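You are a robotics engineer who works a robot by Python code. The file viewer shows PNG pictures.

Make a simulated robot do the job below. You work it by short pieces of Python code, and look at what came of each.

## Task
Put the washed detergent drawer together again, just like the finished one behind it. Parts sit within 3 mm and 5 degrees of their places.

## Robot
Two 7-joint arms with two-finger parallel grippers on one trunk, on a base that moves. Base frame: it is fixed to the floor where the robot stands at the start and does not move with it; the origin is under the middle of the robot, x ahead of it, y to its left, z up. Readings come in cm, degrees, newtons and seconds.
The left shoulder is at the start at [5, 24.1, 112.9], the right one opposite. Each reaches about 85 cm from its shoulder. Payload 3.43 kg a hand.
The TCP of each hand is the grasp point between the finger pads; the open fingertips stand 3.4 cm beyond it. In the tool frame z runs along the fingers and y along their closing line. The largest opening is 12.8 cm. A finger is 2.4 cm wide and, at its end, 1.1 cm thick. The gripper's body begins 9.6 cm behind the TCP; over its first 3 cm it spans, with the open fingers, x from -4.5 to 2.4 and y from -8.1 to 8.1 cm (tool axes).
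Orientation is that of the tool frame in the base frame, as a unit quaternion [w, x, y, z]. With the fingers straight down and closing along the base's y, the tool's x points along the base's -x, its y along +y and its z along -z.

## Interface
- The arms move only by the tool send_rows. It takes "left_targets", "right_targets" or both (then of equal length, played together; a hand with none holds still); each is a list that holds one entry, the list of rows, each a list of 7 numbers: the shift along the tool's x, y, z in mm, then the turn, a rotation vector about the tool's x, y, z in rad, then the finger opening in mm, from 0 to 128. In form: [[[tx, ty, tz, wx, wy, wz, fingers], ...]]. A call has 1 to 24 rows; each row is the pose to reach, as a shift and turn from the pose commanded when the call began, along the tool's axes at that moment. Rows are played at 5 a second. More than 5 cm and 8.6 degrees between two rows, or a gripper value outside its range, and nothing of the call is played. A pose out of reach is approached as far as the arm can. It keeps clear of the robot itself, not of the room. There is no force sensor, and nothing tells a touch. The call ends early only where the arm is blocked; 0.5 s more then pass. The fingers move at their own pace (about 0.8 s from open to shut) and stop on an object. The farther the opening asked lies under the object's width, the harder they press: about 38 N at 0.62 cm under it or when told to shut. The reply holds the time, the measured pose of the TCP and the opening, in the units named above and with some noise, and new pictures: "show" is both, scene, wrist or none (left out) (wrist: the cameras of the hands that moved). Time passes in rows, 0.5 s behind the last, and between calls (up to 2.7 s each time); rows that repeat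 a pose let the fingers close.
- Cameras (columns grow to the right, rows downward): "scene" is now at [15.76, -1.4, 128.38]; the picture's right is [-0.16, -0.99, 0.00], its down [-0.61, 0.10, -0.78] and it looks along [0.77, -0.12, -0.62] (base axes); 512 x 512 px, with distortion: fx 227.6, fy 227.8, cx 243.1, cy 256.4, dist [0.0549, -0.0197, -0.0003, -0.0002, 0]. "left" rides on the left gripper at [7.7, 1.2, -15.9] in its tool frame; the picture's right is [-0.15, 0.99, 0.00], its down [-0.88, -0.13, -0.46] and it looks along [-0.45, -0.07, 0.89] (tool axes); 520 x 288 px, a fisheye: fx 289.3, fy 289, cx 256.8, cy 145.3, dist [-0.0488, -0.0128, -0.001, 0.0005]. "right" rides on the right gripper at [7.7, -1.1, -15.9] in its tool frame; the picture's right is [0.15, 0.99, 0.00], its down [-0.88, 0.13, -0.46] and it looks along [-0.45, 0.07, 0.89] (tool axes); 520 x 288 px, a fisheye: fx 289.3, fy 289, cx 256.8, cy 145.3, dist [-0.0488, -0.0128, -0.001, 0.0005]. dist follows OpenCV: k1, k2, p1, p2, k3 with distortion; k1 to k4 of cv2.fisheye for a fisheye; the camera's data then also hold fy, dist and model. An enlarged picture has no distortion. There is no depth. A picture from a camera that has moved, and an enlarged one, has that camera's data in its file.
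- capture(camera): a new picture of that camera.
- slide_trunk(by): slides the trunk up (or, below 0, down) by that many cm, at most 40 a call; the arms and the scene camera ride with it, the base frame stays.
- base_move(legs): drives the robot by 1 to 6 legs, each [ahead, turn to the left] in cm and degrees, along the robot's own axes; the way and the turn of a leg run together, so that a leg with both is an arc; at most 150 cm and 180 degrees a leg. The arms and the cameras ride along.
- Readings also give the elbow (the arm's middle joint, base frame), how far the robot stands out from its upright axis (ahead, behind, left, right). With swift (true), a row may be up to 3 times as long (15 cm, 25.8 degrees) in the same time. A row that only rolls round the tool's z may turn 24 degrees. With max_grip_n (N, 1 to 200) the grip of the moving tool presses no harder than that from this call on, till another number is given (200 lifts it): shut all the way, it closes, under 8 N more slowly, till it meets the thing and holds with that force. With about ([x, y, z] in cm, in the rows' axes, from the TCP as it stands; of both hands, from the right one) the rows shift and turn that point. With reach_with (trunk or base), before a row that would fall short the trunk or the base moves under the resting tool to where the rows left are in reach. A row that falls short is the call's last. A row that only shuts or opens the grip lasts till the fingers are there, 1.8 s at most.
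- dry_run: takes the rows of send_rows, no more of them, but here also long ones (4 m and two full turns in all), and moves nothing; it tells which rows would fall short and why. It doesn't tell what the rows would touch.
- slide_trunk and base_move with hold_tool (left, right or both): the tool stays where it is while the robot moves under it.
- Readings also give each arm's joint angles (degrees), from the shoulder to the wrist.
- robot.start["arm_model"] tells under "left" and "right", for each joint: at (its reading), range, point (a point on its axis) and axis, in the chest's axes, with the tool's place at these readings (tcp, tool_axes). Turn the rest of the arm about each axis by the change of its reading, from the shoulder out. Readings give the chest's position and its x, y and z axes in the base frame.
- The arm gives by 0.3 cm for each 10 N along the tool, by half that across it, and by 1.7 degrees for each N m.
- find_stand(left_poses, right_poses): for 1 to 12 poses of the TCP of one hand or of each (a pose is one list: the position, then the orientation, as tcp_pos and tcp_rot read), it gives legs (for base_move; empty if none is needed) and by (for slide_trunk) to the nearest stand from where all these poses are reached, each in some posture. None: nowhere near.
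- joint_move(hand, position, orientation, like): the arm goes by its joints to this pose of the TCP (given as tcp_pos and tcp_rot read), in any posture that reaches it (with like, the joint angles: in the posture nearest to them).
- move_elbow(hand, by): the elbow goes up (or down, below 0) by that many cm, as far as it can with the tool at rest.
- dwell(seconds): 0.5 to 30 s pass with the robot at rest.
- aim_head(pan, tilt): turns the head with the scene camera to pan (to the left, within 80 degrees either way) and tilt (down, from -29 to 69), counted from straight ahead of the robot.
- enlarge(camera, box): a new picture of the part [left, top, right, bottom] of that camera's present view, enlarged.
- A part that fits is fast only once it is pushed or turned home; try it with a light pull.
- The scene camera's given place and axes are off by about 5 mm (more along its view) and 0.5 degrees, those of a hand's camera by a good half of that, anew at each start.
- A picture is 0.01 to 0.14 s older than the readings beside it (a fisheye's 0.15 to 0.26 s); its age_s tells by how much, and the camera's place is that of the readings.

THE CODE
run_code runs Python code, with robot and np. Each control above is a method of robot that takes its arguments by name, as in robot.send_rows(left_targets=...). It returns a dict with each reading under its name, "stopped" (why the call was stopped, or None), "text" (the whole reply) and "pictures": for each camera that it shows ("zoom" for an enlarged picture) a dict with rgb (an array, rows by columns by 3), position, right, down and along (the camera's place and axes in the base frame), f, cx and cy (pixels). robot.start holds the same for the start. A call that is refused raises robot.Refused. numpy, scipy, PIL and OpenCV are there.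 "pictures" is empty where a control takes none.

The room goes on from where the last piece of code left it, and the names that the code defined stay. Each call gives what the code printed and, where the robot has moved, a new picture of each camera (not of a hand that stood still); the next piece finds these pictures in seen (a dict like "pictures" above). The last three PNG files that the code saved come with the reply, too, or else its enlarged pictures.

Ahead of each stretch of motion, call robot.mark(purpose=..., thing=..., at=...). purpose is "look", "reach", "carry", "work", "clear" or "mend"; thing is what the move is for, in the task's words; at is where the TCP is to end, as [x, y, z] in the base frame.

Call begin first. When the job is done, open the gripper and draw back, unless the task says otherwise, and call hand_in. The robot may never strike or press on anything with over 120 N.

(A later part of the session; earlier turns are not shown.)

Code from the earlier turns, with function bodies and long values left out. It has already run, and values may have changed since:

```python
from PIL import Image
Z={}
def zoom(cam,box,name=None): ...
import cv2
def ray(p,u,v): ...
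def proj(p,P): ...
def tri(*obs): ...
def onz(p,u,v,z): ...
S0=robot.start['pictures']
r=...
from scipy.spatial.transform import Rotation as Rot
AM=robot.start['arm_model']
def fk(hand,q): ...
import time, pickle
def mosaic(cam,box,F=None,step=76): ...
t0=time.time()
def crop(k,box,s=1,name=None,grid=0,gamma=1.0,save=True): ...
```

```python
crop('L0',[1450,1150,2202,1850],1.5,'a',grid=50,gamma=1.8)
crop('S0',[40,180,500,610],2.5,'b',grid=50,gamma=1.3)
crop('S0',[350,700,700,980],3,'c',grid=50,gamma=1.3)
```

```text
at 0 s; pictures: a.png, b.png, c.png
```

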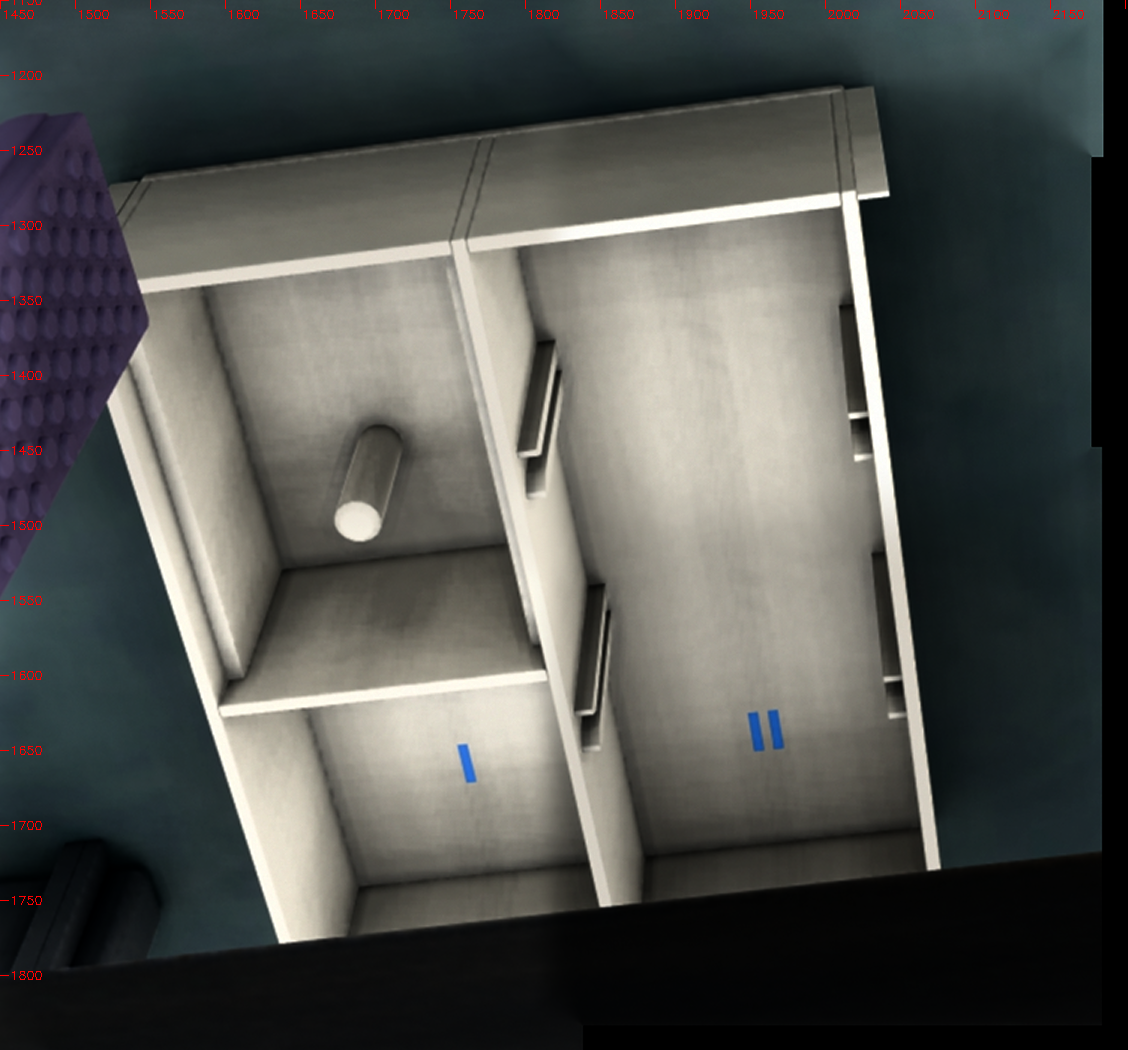

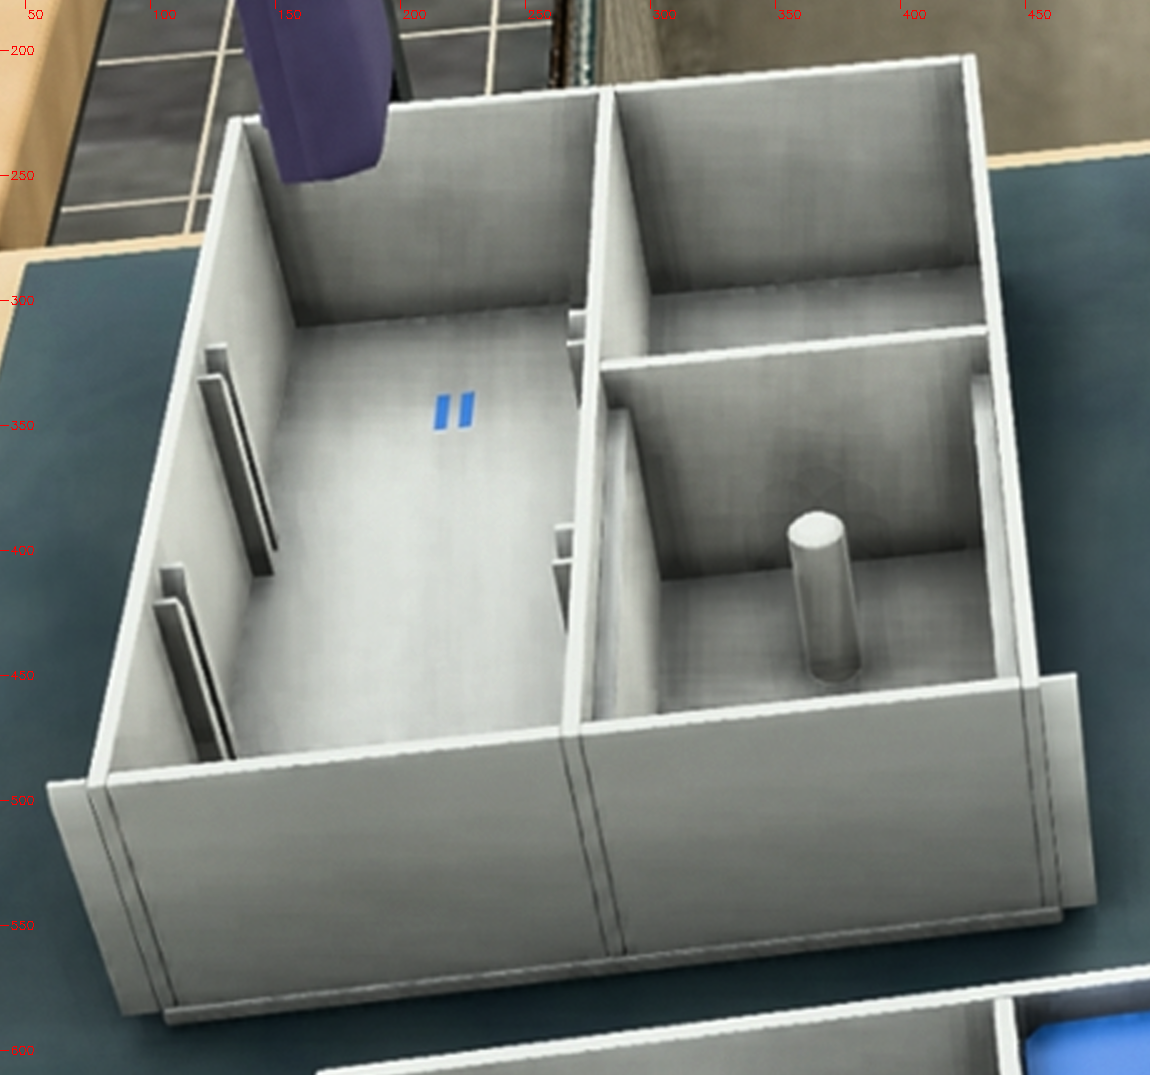

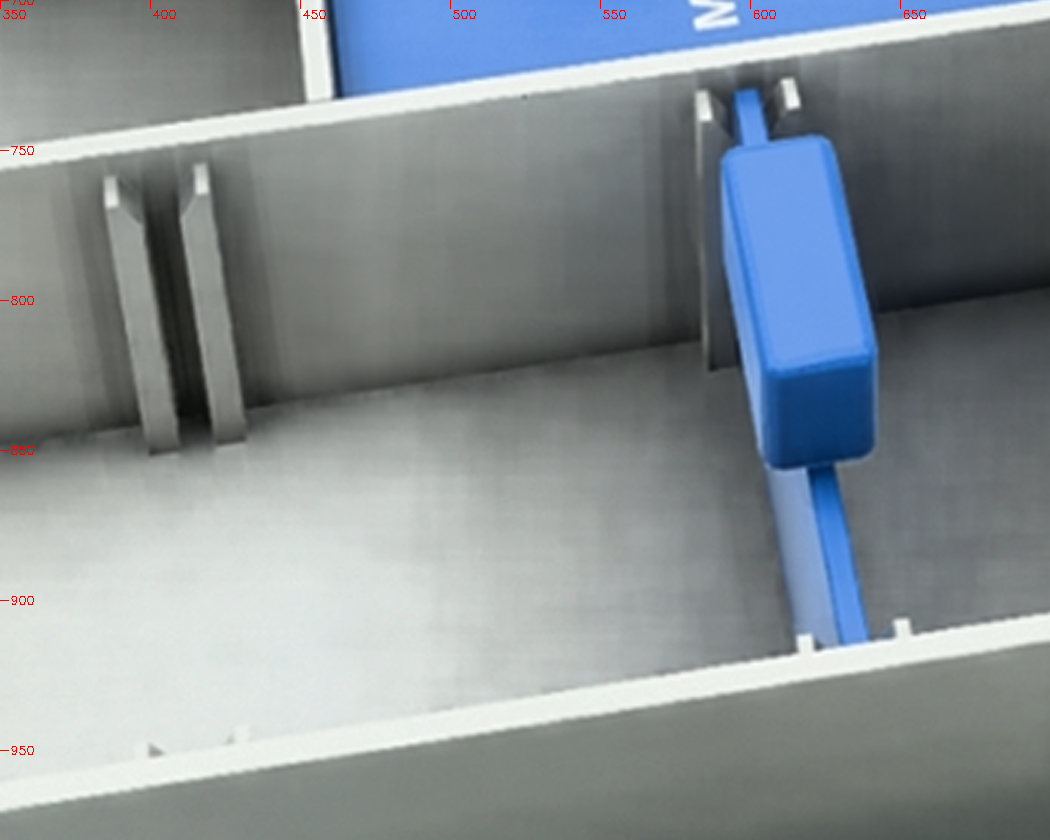

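```python
La=lambda x,y:('L0',1450+x/1.5,1150+y/1.5)
Sb=lambda x,y:('S0',40+x/2.5,180+y/2.5)
E={}
E['FLtop']=tri(La(856,190),Sb(88,779))
E['flLtop']=tri(La(889,195),Sb(47,784))
E['midFtop']=tri(La(458,239),Sb(571,737))
E['crossR']=tri(La(221,711),Sb(987,329))
E['crossM']=tri(La(546,676),Sb(600,367))
E['post']=tri(La(357,521),Sb(816,530))
E['FLbot']=tri(La(842,86),Sb(166,1024))
E['slot1a']=tri(La(849,416),Sb(177,600))
E['slot1b']=tri(La(855,458),Sb(183,566))
E['slot2a']=tri(La(884,679),Sb(222,376))
E['slot2b']=tri(La(889,715),Sb(227,347))
E['slot1a_m']=tri(La(540,454),Sb(553,562))
E['slot1b_m']=tri(La(545,496),Sb(555,526))
E['II']=tri(La(766,731),Sb(454,411))
for k,v in E.items(): print(k,v)
H0=E['FLtop'][0][2]
for n,xy in dict(BL=(229,118),BR=(975,55),FR=(1039,686),FL=(88,787),flR=(1077,674)).items(): print(n,onz(*Sb(*xy),H0))
print('finished')
print(tri(('S0',125,1001),('R0',1439,553)),tri(('S0',167,609),('R0',1225,964)))
Lb=lambda x,y:('L0',x/0.7,300+y/0.7)
print('fin front near',tri(('S0',819,893),Lb(566,161)),'far',tri(('S0',707,541),Lb(771,611)))
print('matNL',tri(('R0',1659,424),(S0['scene'],107,410)),'matNR',tri(Lb(71,153),(S0['scene'],389,359)))
print('div top corners',tri(('S0',1002,535),('R0',326,812),Lb(496,622)),tri(('S0',1170,515),('R0',120,788)))
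print('div bottom',tri(('S0',987,618),('R0',321,748),Lb(575,584)))
print('cover corners',[onz('R0',*q,85.7) for q in ((139,866),(395,861),(392,1013),(150,1018))])
```

```text
FLtop (array([58.78, 13.24, 90.8 ]), [0.06, 0.06])
flLtop (array([59.02, 13.89, 90.61]), [0.0, 0.0])
midFtop (array([58.67,  5.76, 90.76]), [0.0, 0.0])
crossR (array([68.7 , -1.44, 90.84]), [0.03, 0.03])
crossM (array([68.88,  5.55, 90.69]), [0.07, 0.07])
post (array([65.57,  1.94, 89.02]), [0.03, 0.03])
FLbot (array([58.83, 13.25, 85.21]), [0.02, 0.02])
slot1a (array([63.89, 12.57, 90.17]), [0.01, 0.01])
slot1b (array([64.9 , 12.59, 90.11]), [0.03, 0.03])
slot2a (array([70.48, 12.54, 90.1 ]), [0.04, 0.04])
slot2b (array([71.46, 12.55, 90.07]), [0.05, 0.05])
slot1a_m (array([63.81,  6.31, 90.26]), [0.01, 0.01])
slot1b_m (array([64.72,  6.27, 90.35]), [0.04, 0.04])
II (array([75.07,  9.4 , 85.52]), [0.06, 0.06])
BL [78.36 13.14 90.8 ]
BR [78.43 -1.73 90.8 ]
FR [58.68 -1.68 90.8 ]
FL [58.63 13.17 90.8 ]
flR [58.87 -2.31 90.8 ]
finished
(array([37.23,  8.9 , 91.05]), [0.08, 0.08]) (array([52.38,  9.26, 90.66]), [0.23, 0.23])
fin front near (array([ 37.13, -10.74,  91.26]), [0.08, 0.08]) far (array([ 52.06, -10.65,  91.01]), [0.0, 0.0])
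matNL (array([33.17, 17.86, 86.13]), [0.2, 0.2]) matNR (array([ 33.47, -31.95,  85.83]), [0.17, 0.17])
div top corners (array([ 51.39, -22.29,  90.06]), [0.15, 0.19, 0.22]) (array([ 51.82, -29.34,  89.73]), [0.0, 0.0])
div bottom (array([ 51.28, -22.36,  85.52]), [0.08, 0.19, 0.2])
cover corners [array([ 57.28, -28.41,  85.7 ]), array([ 55.66, -18.95,  85.7 ]), array([ 62.59, -17.76,  85.7 ]), array([ 64.24, -27.21,  85.7 ])]
at 0 s; pictures: none, as the robot has not moved
```

```python
src=r'''
import numpy as np, cv2
from scipy.spatial.transform import Rotation as Rot
from scipy.ndimage import map_coordinates, gaussian_filter
from PIL import Image
PAR={};PRI={}
def par(n,v,s,force=False):
    if force or n not in PAR: PAR[n]=float(v);PRI[n]=(float(v),float(s))
def rv(x):
    return cv2.Rodrigues(np.array(x,float))[0]
def Rz(a):
    a=np.radians(a);return np.array([[np.cos(a),-np.sin(a),0],[np.sin(a),np.cos(a),0],[0,0,1.]])
def p6(p,n): 
    return rv(np.radians([p[n+'.a'],p[n+'.b'],p[n+'.c']])),np.array([p[n+'.x'],p[n+'.y'],p[n+'.z']])
def par6(n,st,sr,force=False):
    st=np.broadcast_to(st,3);sr=np.broadcast_to(sr,3)
    for k,s in zip('xyz',st): par(n+'.'+k,0,s,force)
    for k,s in zip('abc',sr): par(n+'.'+k,0,s,force)
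VIEWS={}
def view_world(p,v):
    """rigid map from reading frame to the fitted world"""
    V=VIEWS[v];Rn,tn=p6(p,'n_'+V['read']);c=V['piv']
    R=Rn;t=c+tn-Rn@c
    if V['stand']:
        Rs,ts=p6(p,'st_'+V['stand']);c=np.array([60,0,90.]);t=Rs@(t-c)+c+ts;R=Rs@R
    return R,t
def campose(p,v):
    V=VIEWS[v];pic=V['pic']
    R=V['R0'];Rm,tm=p6(p,'m_'+V['cam'])
    o=pic['position']+R@tm;R=R@Rm
    Rw,tw=view_world(p,v)
    return Rw@R,Rw@o+tw
def addview(name,pic,cam,read,stand=None,piv=None,st=0.07,sr=0.1,objs=None,hide=()):
    R=np.stack([pic['right'],pic['down'],pic['along']],1);u,_,vt=np.linalg.svd(R)
    im=pic['rgb'].astype(np.float32)
    sm=np.stack([gaussian_filter(im[...,c],1.0) for c in range(3)],-1)
    r,g,b=[sm[...,i] for i in range(3)]
    bad=((r>g+4)&(b>g+14)&(b<200))|(im.sum(-1)<1)
    bad=cv2.morphologyEx(bad.astype(np.uint8),cv2.MORPH_OPEN,np.ones((5,5),np.uint8))
    for poly in hide: cv2.fillPoly(bad,[np.array(poly,np.int32)],1)
    bad=cv2.dilate(bad,np.ones((15,15),np.uint8))
    VIEWS[name]=dict(pic=pic,cam=cam,read=read,stand=stand,R0=u@vt,piv=np.array(piv if piv is not None else pic['position'],float),sm=sm,bad=bad,objs=objs)
    par6('n_'+read,st,sr)
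def pix(v,R,o,X):
    pic=VIEWS[v]['pic'];c=(X-o)@R
    return np.stack([c[:,0]/c[:,2]*pic['f']+pic['cx'],c[:,1]/c[:,2]*pic['f']+pic['cy']],1)
# features: line (P0,P1,r signed silhouette radius) or circle (C,r)
def Ln(a,b,r=0): return (0,*a,*b,r)
def Ci(c,r): return (1,*c,0,0,0,r)
MODELS={};OBJS={}
def objpose(p,ob):
    O=OBJS[ob]
    if 'posefn' in O: return O['posefn'](p)
    return Rz(p[ob+'.yaw']),np.array([p[ob+'.x'],p[ob+'.y'],p['zm']])
def featpts(F,idx,t,oc):
    f=F[idx];A=f[:,1:4];B=f[:,4:7];r=f[:,7:8];t=t[:,None]
    T=B-A;P=A+t*T;T=T/np.maximum(np.linalg.norm(T,axis=1,keepdims=True),1e-9)
    d=oc-P;d=d-(d*T).sum(1,keepdims=True)*T;D=np.maximum(np.linalg.norm(d,axis=1,keepdims=True),1e-6);d=d/D
    s=np.clip(np.abs(r)/D,0,1);P=P+r*np.sqrt(1-s*s)*np.cross(T,d)+np.abs(r)*s*d
    c=f[:,0]==1
    if c.any():
        a=2*np.pi*t[c,0];P[c]=A[c]+r[c]*np.stack([np.cos(a),np.sin(a),0*a],1);T[c]=np.stack([-np.sin(a),np.cos(a),0*a],1)
    return P,T
def feats(p,ob):
    f=MODELS[OBJS[ob]['model']](p)[0];return list(f.keys()),np.array(list(f.values()),float)
def hidden(p,v,X,o):
    h=np.zeros(len(X),bool)
    for ob in VIEWS[v]['objs']:
        Ro,to=objpose(p,ob);Xl=(X-to)@Ro;ol=(o-to)@Ro;d=ol-Xl;d/=np.linalg.norm(d,axis=1,keepdims=True);d[np.abs(d)<1e-9]=1e-9
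        for bx in MODELS[OBJS[ob]['model']](p)[1]:
            if len(bx)==6:
                bx=np.array(bx).reshape(3,2);lo=bx.min(1)+0.015;hi=bx.max(1)-0.015
                a=(lo-Xl)/d;b=(hi-Xl)/d;t0=np.minimum(a,b).max(1);t1=np.maximum(a,b).min(1)
            else:
                cx,cy,r,z0,z1=bx;r-=0.02;q=Xl[:,:2]-[cx,cy];A=(d[:,:2]**2).sum(1);B=(q*d[:,:2]).sum(1);C=(q*q).sum(1)-r*r;D=B*B-A*C
                sq=np.sqrt(np.maximum(D,0));t0=(-B-sq)/A;t1=np.where(D>0,(-B+sq)/A,-1e9)
                a=(z0+.015-Xl[:,2])/d[:,2];b=(z1-.015-Xl[:,2])/d[:,2];t0=np.maximum(t0,np.minimum(a,b));t1=np.minimum(t1,np.maximum(a,b))
            h|=(t1>np.maximum(t0,0.0))
    return h
def samples(p,v,ob,sp=14):
    R,o=campose(p,v);Ro,to=objpose(p,ob);names,F=feats(p,ob);oc=(o-to)@Ro;I=[];Tt=[]
    f=VIEWS[v]['pic']['f']
    for i,ft in enumerate(F):
        L=2*np.pi*ft[7] if ft[0]==1 else np.linalg.norm(ft[4:7]-ft[1:4])
        D=np.linalg.norm(oc-ft[1:4]);n=int(np.clip(L*f/D/sp,16 if ft[0]==1 else 3,36))
        I+=[i]*n;Tt+=list((np.arange(n)+.5)/n)
    I=np.array(I);Tt=np.array(Tt);P,T=featpts(F,I,Tt,oc);X=P@Ro.T+to;X2=(P+0.01*T)@Ro.T+to
    u=pix(v,R,o,X);tg=pix(v,R,o,X2)-u;ln=np.linalg.norm(tg,axis=1,keepdims=True);tg/=ln;nr=np.stack([-tg[:,1],tg[:,0]],1)
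    bad=VIEWS[v]['bad'];H,W=bad.shape
    ok=(u[:,0]>12)&(u[:,0]<W-12)&(u[:,1]>12)&(u[:,1]<H-12)&(((X-o)@R)[:,2]>1)
    ok[ok]&=bad[u[ok,1].astype(int),u[ok,0].astype(int)]==0
    ok&=~hidden(p,v,X,o)
    return names,I[ok],Tt[ok],u[ok],nr[ok]
OBS={}
def measure(p,v,ob,rng=4,thr=4.0,skip=(),only=None):
    names,I,Tt,u,nr=samples(p,v,ob)
    if not len(I): OBS.pop((v,ob),None);return 0
    sm=VIEWS[v]['sm'];s=np.arange(-rng-2,rng+2.01,0.5);tg=np.stack([nr[:,1],-nr[:,0]],1)
    prof=0
    for k in (-2,0,2):
        q=u[:,None]+s[None,:,None]*nr[:,None]+k*tg[:,None]
        prof=prof+np.stack([map_coordinates(sm[...,c],[q[...,1],q[...,0]],order=1,mode='nearest') for c in range(3)],-1)/3
    d=(prof[:,2:]-prof[:,:-2]);s=s[1:-1];g=np.sqrt((d**2).mean(-1))
    keep=[];M=[]
    for i in range(len(I)):
        nm=names[I[i]]
        if any(nm.startswith(k) for k in skip) or (only and not any(nm.startswith(k) for k in only)): continue
        gi=g[i];pk=[j for j in range(1,len(s)-1) if gi[j]>=gi[j-1] and gi[j]>gi[j+1] and gi[j]>thr and abs(s[j])<=rng]
        if not pk: continue
        j=max(pk,key=lambda j:gi[j]**.5*np.exp(-.5*(s[j]/(0.6*rng))**2))
        off=s[j]+0.25*(gi[j-1]-gi[j+1])/(gi[j-1]-2*gi[j]+gi[j+1])
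        keep.append(i);M.append(u[i]+off*nr[i])
    if not keep: OBS.pop((v,ob),None);return 0
    I=I[keep];cnt=np.bincount(I)[I]
    OBS[(v,ob)]=dict(names=[names[i] for i in I],t=Tt[keep],m=np.array(M),n=nr[keep],w=1/np.sqrt(1+cnt/5.))
    return len(keep)
PTS=[]   # (view,obj,fn(p)->local point,u,v,sigma)
def allres(p,keys,pts):
    cp={};ft={};out=[]
    for (v,ob) in keys:
        if v not in cp: cp[v]=campose(p,v)
        if ob not in ft: ft[ob]=(*feats(p,ob),*objpose(p,ob))
        R,o=cp[v];names,F,Ro,to=ft[ob];O=OBS[(v,ob)]
        if O.get('nn')!=len(names): O['I']=np.array([names.index(n) for n in O['names']]);O['nn']=len(names)
        P,T=featpts(F,O['I'],O['t'],(o-to)@Ro)
        out.append(((O['m']-pix(v,R,o,P@Ro.T+to))*O['n']).sum(1))
    for v,ob,fn,uu,vv,sg in pts:
        if v not in cp: cp[v]=campose(p,v)
        Ro,to=objpose(p,ob);R,o=cp[v]
        out.append((np.array([uu,vv])-pix(v,R,o,(Ro@np.array(fn(p),float)+to)[None])[0])/sg)
    return out
class Trk(dict):
    def __init__(s,d): super().__init__(d);s.used=set()
    def __getitem__(s,k): s.used.add(k);return dict.__getitem__(s,k)
COV={}
def solve(free=None,keys=None,pts=None,it=4,c=0.8,sig=0.5,verbose=True):
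    keys=list(OBS) if keys is None else keys;pts=PTS if pts is None else pts
    items=[([k],[]) for k in keys]+[([],[q]) for q in pts]
    dep=[]
    for a,b in items:
        T=Trk(PAR);allres(T,a,b);dep.append(T.used)
    used=set().union(*dep)
    names=[n for n in PAR if n in used and PRI[n][1]>0 and (free is None or any(n.startswith(f) for f in free))]
    w=np.concatenate([OBS[k]['w']/sig for k in keys]+[np.ones(2) for q in pts])
    rob=np.concatenate([np.full(len(OBS[k]['w']),c) for k in keys]+[np.full(2,4.) for q in pts])
    for k in range(it):
        rl=allres(PAR,keys,pts);off=np.cumsum([0]+[len(x) for x in rl]);r=np.concatenate(rl);J=np.zeros((len(r),len(names)))
        for j,n in enumerate(names):
            q=dict(PAR);q[n]+=1e-4;ii=[i for i in range(len(items)) if n in dep[i]]
            rr=allres(q,[keys[i] for i in ii if i<len(keys)],[pts[i-len(keys)] for i in ii if i>=len(keys)])
            for i,x in zip(ii,rr): J[off[i]:off[i+1],j]=(x-rl[i])/1e-4
        m=np.array([PRI[n][0]-PAR[n] for n in names]);s=np.array([PRI[n][1] for n in names]);dx=np.zeros(len(names))
        for inner in range(8):
            W=w**2/(1+((r+J@dx)/(rob*(3 if inner==0 and k==0 else 1)))**2)
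            A=J.T@(J*W[:,None])+np.diag(1/s**2);dx=np.linalg.solve(A,-J.T@(W*r)+m/s**2)
        for n,d in zip(names,dx): PAR[n]+=d
    sd=np.sqrt(np.diag(np.linalg.inv(A)));COV.update(dict(zip(names,sd)))
    if verbose:
        rl=allres(PAR,keys,pts)
        print(' '.join('%s/%s:%d:%.2f'%(k[0],k[1],len(x),np.median(np.abs(x))) for k,x in zip(keys,rl)))
        if pts: print('pts',np.round([np.linalg.norm(x)*q[5] for x,q in zip(rl[len(keys):],pts)],1))
def show(*pre):
    print('  '.join('%s=%.3f(%.3f)'%(n,PAR[n],COV.get(n,0)) for n in PAR if any(n.startswith(f) for f in pre)))
def overlay(v,box=None,s=1,name='o',objs=None,gamma=1,meas=False,grid=0):
    pic=VIEWS[v]['pic'];H,W=pic['rgb'].shape[:2]
    if box is None:
        u=np.concatenate([samples(PAR,v,ob)[3] for ob in objs]);box=[*(u.min(0)-30),*(u.max(0)+30)]
        s=min(s,1400/(box[2]-box[0]),1400/(box[3]-box[1]))
    l,t,r,b=[int(x) for x in box]
    im=cv2.warpAffine(pic['rgb'],np.array([[s,0,-l*s],[0,s,-t*s]],float),(int((r-l)*s),int((b-t)*s)),flags=cv2.INTER_CUBIC)
    if gamma!=1: im=(255*(im/255.)**gamma).astype(np.uint8)
    for ob in (objs or VIEWS[v]['objs']):
        names,I,Tt,u,nr=samples(PAR,v,ob,sp=8)
        for q,n in zip((u-[l,t])*s,nr):
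            tg=np.array([n[1],-n[0]])*2.5
            cv2.line(im,tuple(((q-tg)*16).astype(int).tolist()),tuple(((q+tg)*16).astype(int).tolist()),(255,0,0),1,cv2.LINE_AA,4)
        if meas and (v,ob) in OBS:
            for q in (OBS[(v,ob)]['m']-[l,t])*s: cv2.circle(im,tuple((q*16).astype(int).tolist()),16,(0,255,0),-1,cv2.LINE_AA,4)
    if grid:
        for x in range(-(-l//grid)*grid,r,grid): cv2.line(im,(int((x-l)*s),0),(int((x-l)*s),8),(255,255,0),1);cv2.putText(im,str(x),(int((x-l)*s)+2,18),0,0.4,(255,255,0),1)
        for y in range(-(-t//grid)*grid,b,grid): cv2.line(im,(0,int((y-t)*s)),(8,int((y-t)*s)),(255,255,0),1);cv2.putText(im,str(y),(10,int((y-t)*s)+4),0,0.4,(255,255,0),1)
    if name: Image.fromarray(im).save(name+'.png');print(name,'box',l,t,r,b,'s',round(s,3))
    return im
def vray(v,u,w):
    R,o=campose(PAR,v);pic=VIEWS[v]['pic'];d=R@np.array([(u-pic['cx'])/pic['f'],(w-pic['cy'])/pic['f'],1]);return o,d/np.linalg.norm(d)
def vtri(*obs,ob=None):
    A=np.zeros((3,3));b=np.zeros(3);rs=[]
    for v,u,w in obs:
        o,d=vray(v,u,w);M=np.eye(3)-np.outer(d,d);A+=M;b+=M@o;rs.append((o,M))
    X=np.linalg.solve(A,b);e=[round(float(np.linalg.norm(M@(X-o))),2) for o,M in rs]
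    if ob: Ro,to=objpose(PAR,ob);X=(X-to)@Ro
    return X,e
def vplane(v,u,w,ob,ax,val):
    o,d=vray(v,u,w);Ro,to=objpose(PAR,ob);o=(o-to)@Ro;d=d@Ro;return o+d*(val-o[ax])/d[ax]
'''
open('fitlib.py','w').write(src);exec(src)
for n,v in dict(L=19.7,W=14.9,H=5.5,t=0.3,vm=0.0,uc=10.1,fl=0.65,up=6.9,vp=-3.8,rp=0.5,hp=3.7).items(): par('d.'+n,v,0.3)
par('zm',85.3,1)
def m_drawer(p):
    L,W,H,t,vm,uc,fl,up,vp,rp,hp=[p['d.'+k] for k in 'L W H t vm uc fl up vp rp hp'.split()];h=W/2
    f={}
    for s,n in ((1,'l'),(-1,'r')):
        f['rim_o'+n]=Ln((0.2,s*h,H),(L-.1,s*h,H));f['rim_i'+n]=Ln((t+.2,s*(h-t),H),(L-t-.2,s*(h-t),H))
        f['rim_m'+n]=Ln((t+.2,vm+s*t/2,H),(L-t-.2,vm+s*t/2,H))
        f['rim_c'+n]=Ln((uc+s*t/2,-h+t+.2,H),(uc+s*t/2,vm-t/2-.2,H))
        f['vert_b'+n]=Ln((L,s*h,.5),(L,s*h,H-.2))
        f['post_s'+n]=Ln((up,vp,1.),(up,vp,hp-.2),s*rp)
    f['rim_of']=Ln((0,-h+.4,H),(0,h-.4,H));f['rim_if']=Ln((t,-h+t+.2,H),(t,h-t-.2,H))
    f['rim_ob']=Ln((L,-h+.1,H),(L,h-.1,H));f['rim_ib']=Ln((L-t,-h+t+.2,H),(L-t,h-t-.2,H))
    f['post_top']=Ci((up,vp,hp),rp)
    bx=[(0,L,h-t,h,0,H),(0,L,-h,-h+t,0,H),(0,L,vm-t/2,vm+t/2,0,H),(0,t,-h,h,0,H),(L-t,L,-h,h,0,H),(uc-t/2,uc+t/2,-h,vm,0,H),(up,vp,rp,0,hp)]
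    return f,bx
MODELS['drawer']=m_drawer
OBJS['body']=dict(model='drawer');OBJS['fin']=dict(model='drawer')
for n,v in zip(('x','y','yaw'),(58.7,5.75,0)): par('body.'+n,v,3)
for n,v in zip(('x','y','yaw'),(44.6,-10.7,89.5)): par('fin.'+n,v,3)
par6('m_scene',[0.4,0.4,0.7],0.45);par6('m_left',0.25,0.25);par6('m_right',0.25,0.25)
addview('S0',Z['S0'],'scene','S0',objs=['body','fin'],st=0.03,sr=0.05)
addview('L0',Z['L0'],'left','L0',piv=robot.start['left_tcp_pos'],objs=['body','fin'],hide=[[(700,1860),(2202,1712),(2202,2150),(500,2150)]])
addview('R0',Z['R0'],'right','R0',piv=robot.start['right_tcp_pos'],objs=['body','fin'],hide=[[(0,1128),(1672,1320),(1672,1458),(0,1458)]])
hW=lambda p:p['d.W']/2
BL=lambda p:(p['d.L'],hW(p),p['d.H']);BR=lambda p:(p['d.L'],-hW(p),p['d.H']);FL=lambda p:(0,hW(p),p['d.H']);FR=lambda p:(0,-hW(p),p['d.H'])
POST=lambda p:(p['d.up'],p['d.vp'],p['d.hp']);CR=lambda p:(p['d.uc'],-hW(p)+p['d.t'],p['d.H']);CM=lambda p:(p['d.uc'],p['d.vm']-p['d.t']/2,p['d.H']);MF=lambda p:(0,p['d.vm'],p['d.H']);FLb=lambda p:(0,hW(p),0)
def addpt(o,ob,fn,sg=1.5): PTS.append((o[0],ob,fn,o[1],o[2],sg))
PTS.clear()
for o,fn in ((La(856,190),FL),(Sb(88,787),FL),(Sb(229,118),BL),(Sb(975,55),BR),(Sb(1039,686),FR),(La(458,239),MF),(Sb(571,737),MF),(La(221,711),CR),(Sb(987,329),CR),(La(546,676),CM),(Sb(600,367),CM),(La(357,521),POST),(Sb(816,530),POST),(('R0',872,1197),POST),(La(842,86),FLb),(Sb(166,1024),FLb)): addpt(o,'body',fn)
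for o,fn in ((('S0',125,1006),BL),(('R0',1439,553),BL),(('S0',167,609),BR),(('R0',1225,964),BR),(('S0',819,893),FL),(Lb(566,161),FL),(('S0',707,541),FR),(Lb(771,611),FR),(('S0',166,1096),lambda p:(p['d.L'],hW(p),0))): addpt(o,'fin',fn)
solve(keys=[]);show('d.','zm','body','fin','m_')
overlay('S0',objs=['body','fin'],s=1.5,name='a');overlay('L0',objs=['body','fin'],s=1,name='b')
```

```text
pts [0.2 0.1 0.3 0.5 0.5 0.7 0.4 0.7 0.8 0.6 0.6 0.2 0.2 0.3 1.2 0.5 1.  0.5 0.6 0.8 0.4 0.8 1.2 1.2 1.1]
d.L=19.917(0.144)  d.W=14.981(0.104)  d.H=5.381(0.074)  d.t=0.334(0.047)  d.vm=0.006(0.041)  d.uc=10.134(0.090)  d.fl=0.650(0.000)  d.up=6.950(0.098)  d.vp=-3.796(0.051)  d.rp=0.500(0.000)  d.hp=3.583(0.118)  zm=85.648(0.349)  body.x=58.769(0.280)  body.y=5.701(0.224)  body.yaw=-0.398(0.238)  fin.x=44.770(0.233)  fin.y=-10.870(0.212)  fin.yaw=90.523(0.221)  m_scene.x=0.004(0.244)  m_scene.y=-0.121(0.233)  m_scene.z=-0.479(0.238)  m_scene.a=0.087(0.138)  m_scene.b=0.135(0.210)  m_scene.c=0.320(0.185)  m_left.x=-0.075(0.217)  m_left.y=0.073(0.203)  m_left.z=0.038(0.193)  m_left.a=-0.141(0.185)  m_left.b=0.008(0.211)  m_left.c=-0.082(0.192)  m_right.x=0.093(0.221)  m_right.y=-0.080(0.210)  m_right.z=0.067(0.203)  m_right.a=0.096(0.186)  m_right.b=0.037(0.207)  m_right.c=-0.072(0.198)
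a box 47 173 842 1114 s 1.487
b box 793 378 2104 1788 s 0.993
at 0 s; pictures: a.png, b.png
```

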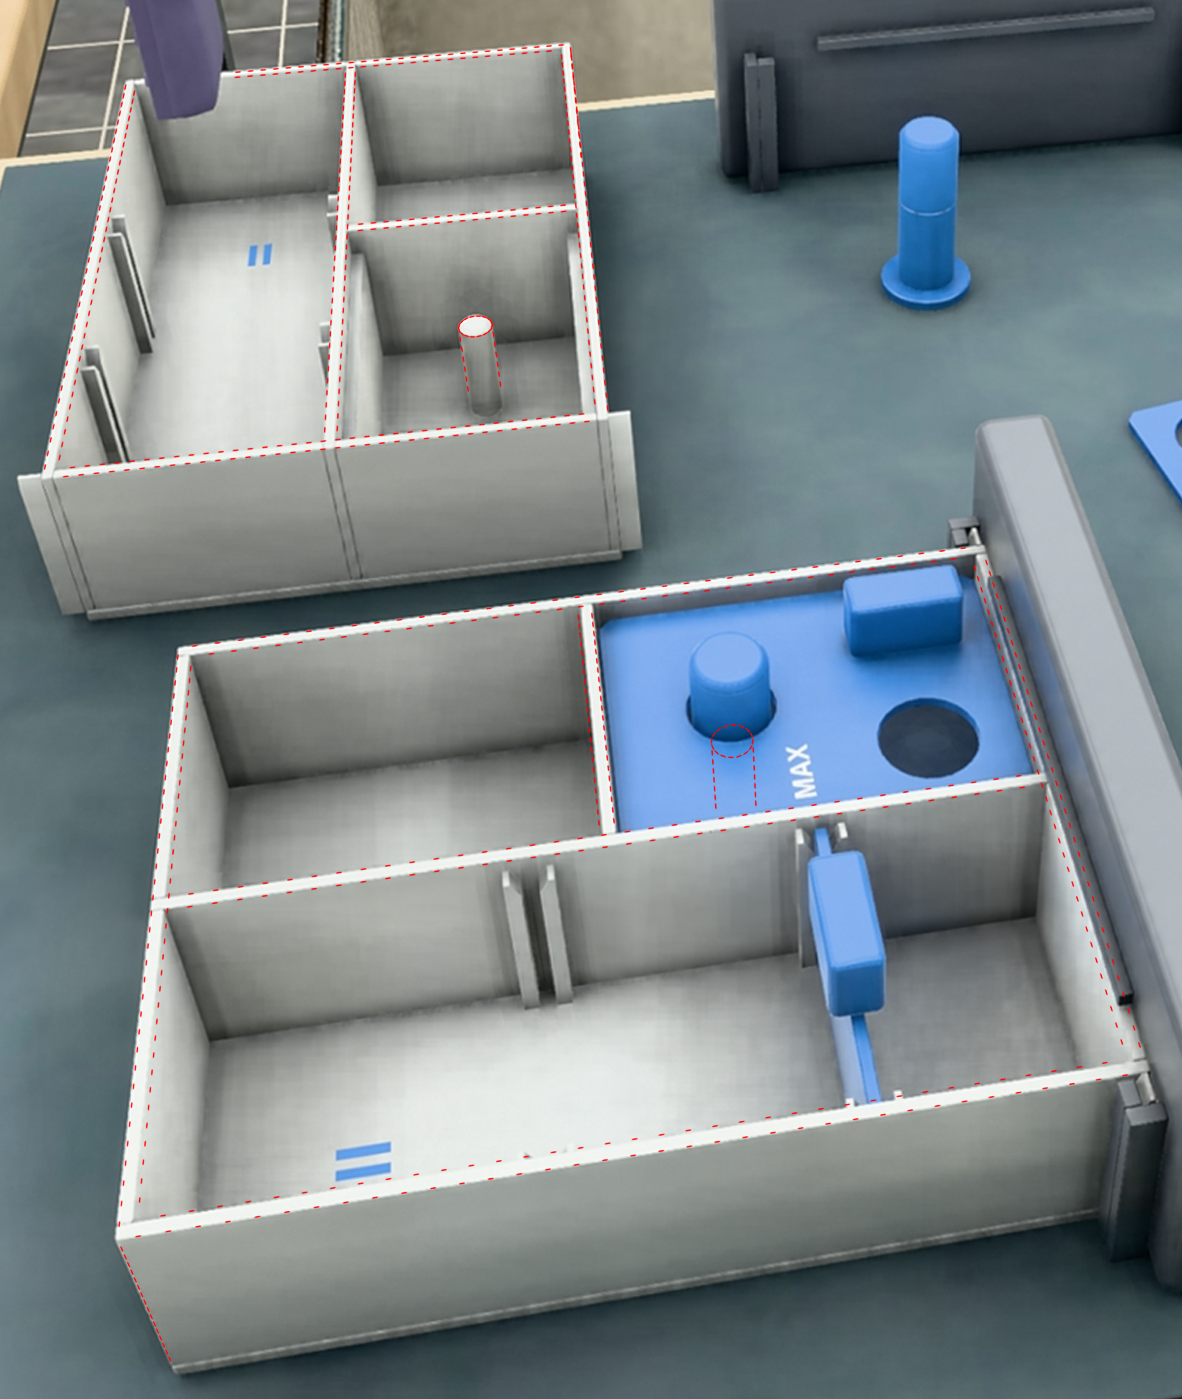

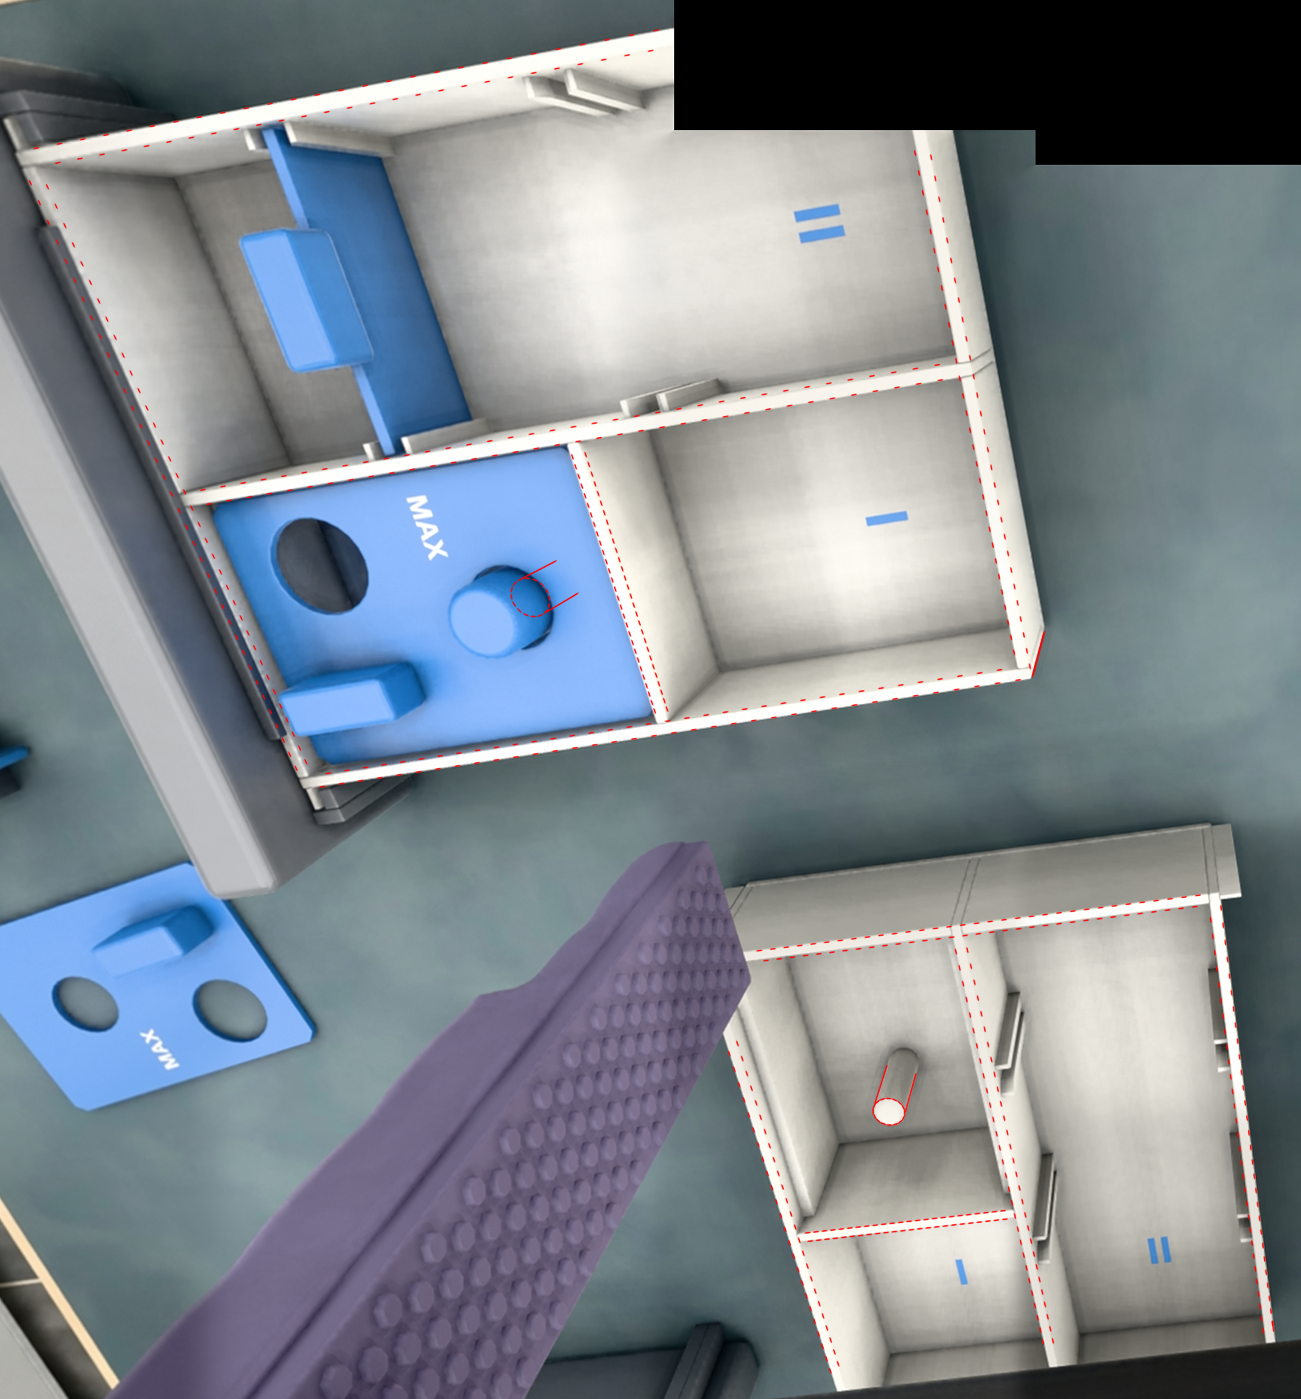

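```python
for k in range(2):
    for v in ('S0','L0','R0'):
        measure(PAR,v,'body',rng=3)
        if v!='X': measure(PAR,v,'fin',rng=3,skip=('post','rim_of','rim_if'))
    solve(pts=PTS[14:16]+PTS[-1:])
show('d.','zm','body','fin','m_')
Sc=lambda x,y:('S0',510+x/3,100+y/3)
Sd=lambda x,y:('S0',740+x/4,820+y/4)
Se=lambda x,y:('S0',350+x/3,700+y/3)
Lo=lambda x,y:('L0',793+x/0.993,378+y/0.993)
print('fin siphon top',vtri(('S0',537.5,616),Lo(482,621),ob='fin'))
print('fin big hole',vtri(('S0',671.5,669),Lo(319,565),ob='fin'))
print('fin div tab top',vtri(Se(797,250),Lo(285,300),('R0',950,622),ob='fin'))
print('fin cover tab top',vtri(('S0',654,567),Lo(335,710),ob='fin'))
print('fin panel top near-back corner',vtri(Sd(462,325),Lb(458,88),('R0',826,425),ob='fin'))
print('fin panel top near-front corner',vtri(Sd(682,275),Lb(412,95),('R0',772,417),ob='fin'))
print('fin panel top far-back corner',vtri(('S0',706,458),Lb(745,678),('R0',655,978),ob='fin'))
print('channel',[vplane(*Sd(*q),'fin',2,5.0) for q in ((232,320),(281,313),(298,383),(252,392),(268,440),(368,422),(350,376))])
print('channel bottom',[vplane(*Sd(*q),'fin',2,0) for q in ((212,804),(318,792))])
print('channel corner',vtri(Sd(268,440),Lb(566,119),ob='fin'))
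print('rib',vtri(Sd(236,92),Lb(597,215),ob='fin'),vplane(*Sd(272,87),'fin',0,-0.05))
print('div plate top end',vtri(Se(746,90),Lo(390,453),ob='fin'))
crop('S0',[790,390,1190,650],3,'a',grid=50);crop('R0',[100,680,420,1040],3,'b',grid=50);crop('L0',[450,1080,1130,1520],2,'c',grid=50)
```

```text
S0/body:320:0.13 S0/fin:289:0.10 L0/body:260:0.21 L0/fin:272:0.16 R0/body:43:0.31 R0/fin:190:0.14
pts [1.5 0.8 2.5]
S0/body:321:0.12 S0/fin:293:0.09 L0/body:257:0.22 L0/fin:271:0.15 R0/body:43:0.29 R0/fin:205:0.13
pts [1.5 0.8 2.5]
d.L=19.999(0.122)  d.W=15.011(0.092)  d.H=5.366(0.063)  d.t=0.296(0.003)  d.vm=-0.003(0.003)  d.uc=10.150(0.063)  d.fl=0.650(0.300)  d.up=6.985(0.046)  d.vp=-3.802(0.024)  d.rp=0.508(0.006)  d.hp=3.558(0.061)  zm=85.599(0.312)  body.x=58.722(0.238)  body.y=5.669(0.200)  body.yaw=-0.428(0.166)  fin.x=44.686(0.190)  fin.y=-10.981(0.177)  fin.yaw=90.388(0.164)  m_scene.x=0.157(0.182)  m_scene.y=0.008(0.184)  m_scene.z=-0.407(0.202)  m_scene.a=0.107(0.062)  m_scene.b=0.045(0.140)  m_scene.c=0.442(0.117)  m_left.x=-0.085(0.208)  m_left.y=0.058(0.182)  m_left.z=0.003(0.179)  m_left.a=-0.104(0.102)  m_left.b=-0.018(0.126)  m_left.c=-0.047(0.158)  m_right.x=0.145(0.207)  m_right.y=-0.003(0.181)  m_right.z=0.079(0.186)  m_right.a=0.239(0.100)  m_right.b=-0.035(0.128)  m_right.c=-0.107(0.158)
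fin siphon top (array([ 6.98, -3.76,  6.5 ]), [0.02, 0.02])
fin big hole (array([ 2.56, -2.04,  4.81]), [0.01, 0.01])
fin div tab top (array([5.49, 3.75, 6.88]), [0.03, 0.04, 0.06])
fin cover tab top (array([ 2.54, -5.31,  6.57]), [0.02, 0.02])
fin panel top near-back corner (array([-0.32,  9.22,  7.82]), [0.1, 0.07, 0.07])
fin panel top near-front corner (array([-1.83,  9.22,  7.83]), [0.02, 0.07, 0.06])
fin panel top far-back corner (array([-0.22, -9.2 ,  7.91]), [0.05, 0.02, 0.04])
channel [array([0.64, 7.37, 5.  ]), array([0.26, 7.38, 5.  ]), array([0.3 , 7.95, 5.  ]), array([0.65, 7.96, 5.  ]), array([0.64, 8.35, 5.  ]), array([-0.12,  8.34,  5.  ]), array([-0.1 ,  7.96,  5.  ])]
channel bottom [array([0.73, 8.5 , 0.  ]), array([-0.12,  8.55,  0.  ])]
channel corner (array([0.7 , 8.56, 5.44]), [0.05, 0.05])
rib (array([0.29, 5.92, 5.57]), [0.07, 0.07]) [-0.05  5.87  5.57]
div plate top end (array([5.5 , 0.25, 5.  ]), [0.02, 0.02])
at 0 s; pictures: a.png, b.png, c.png
```

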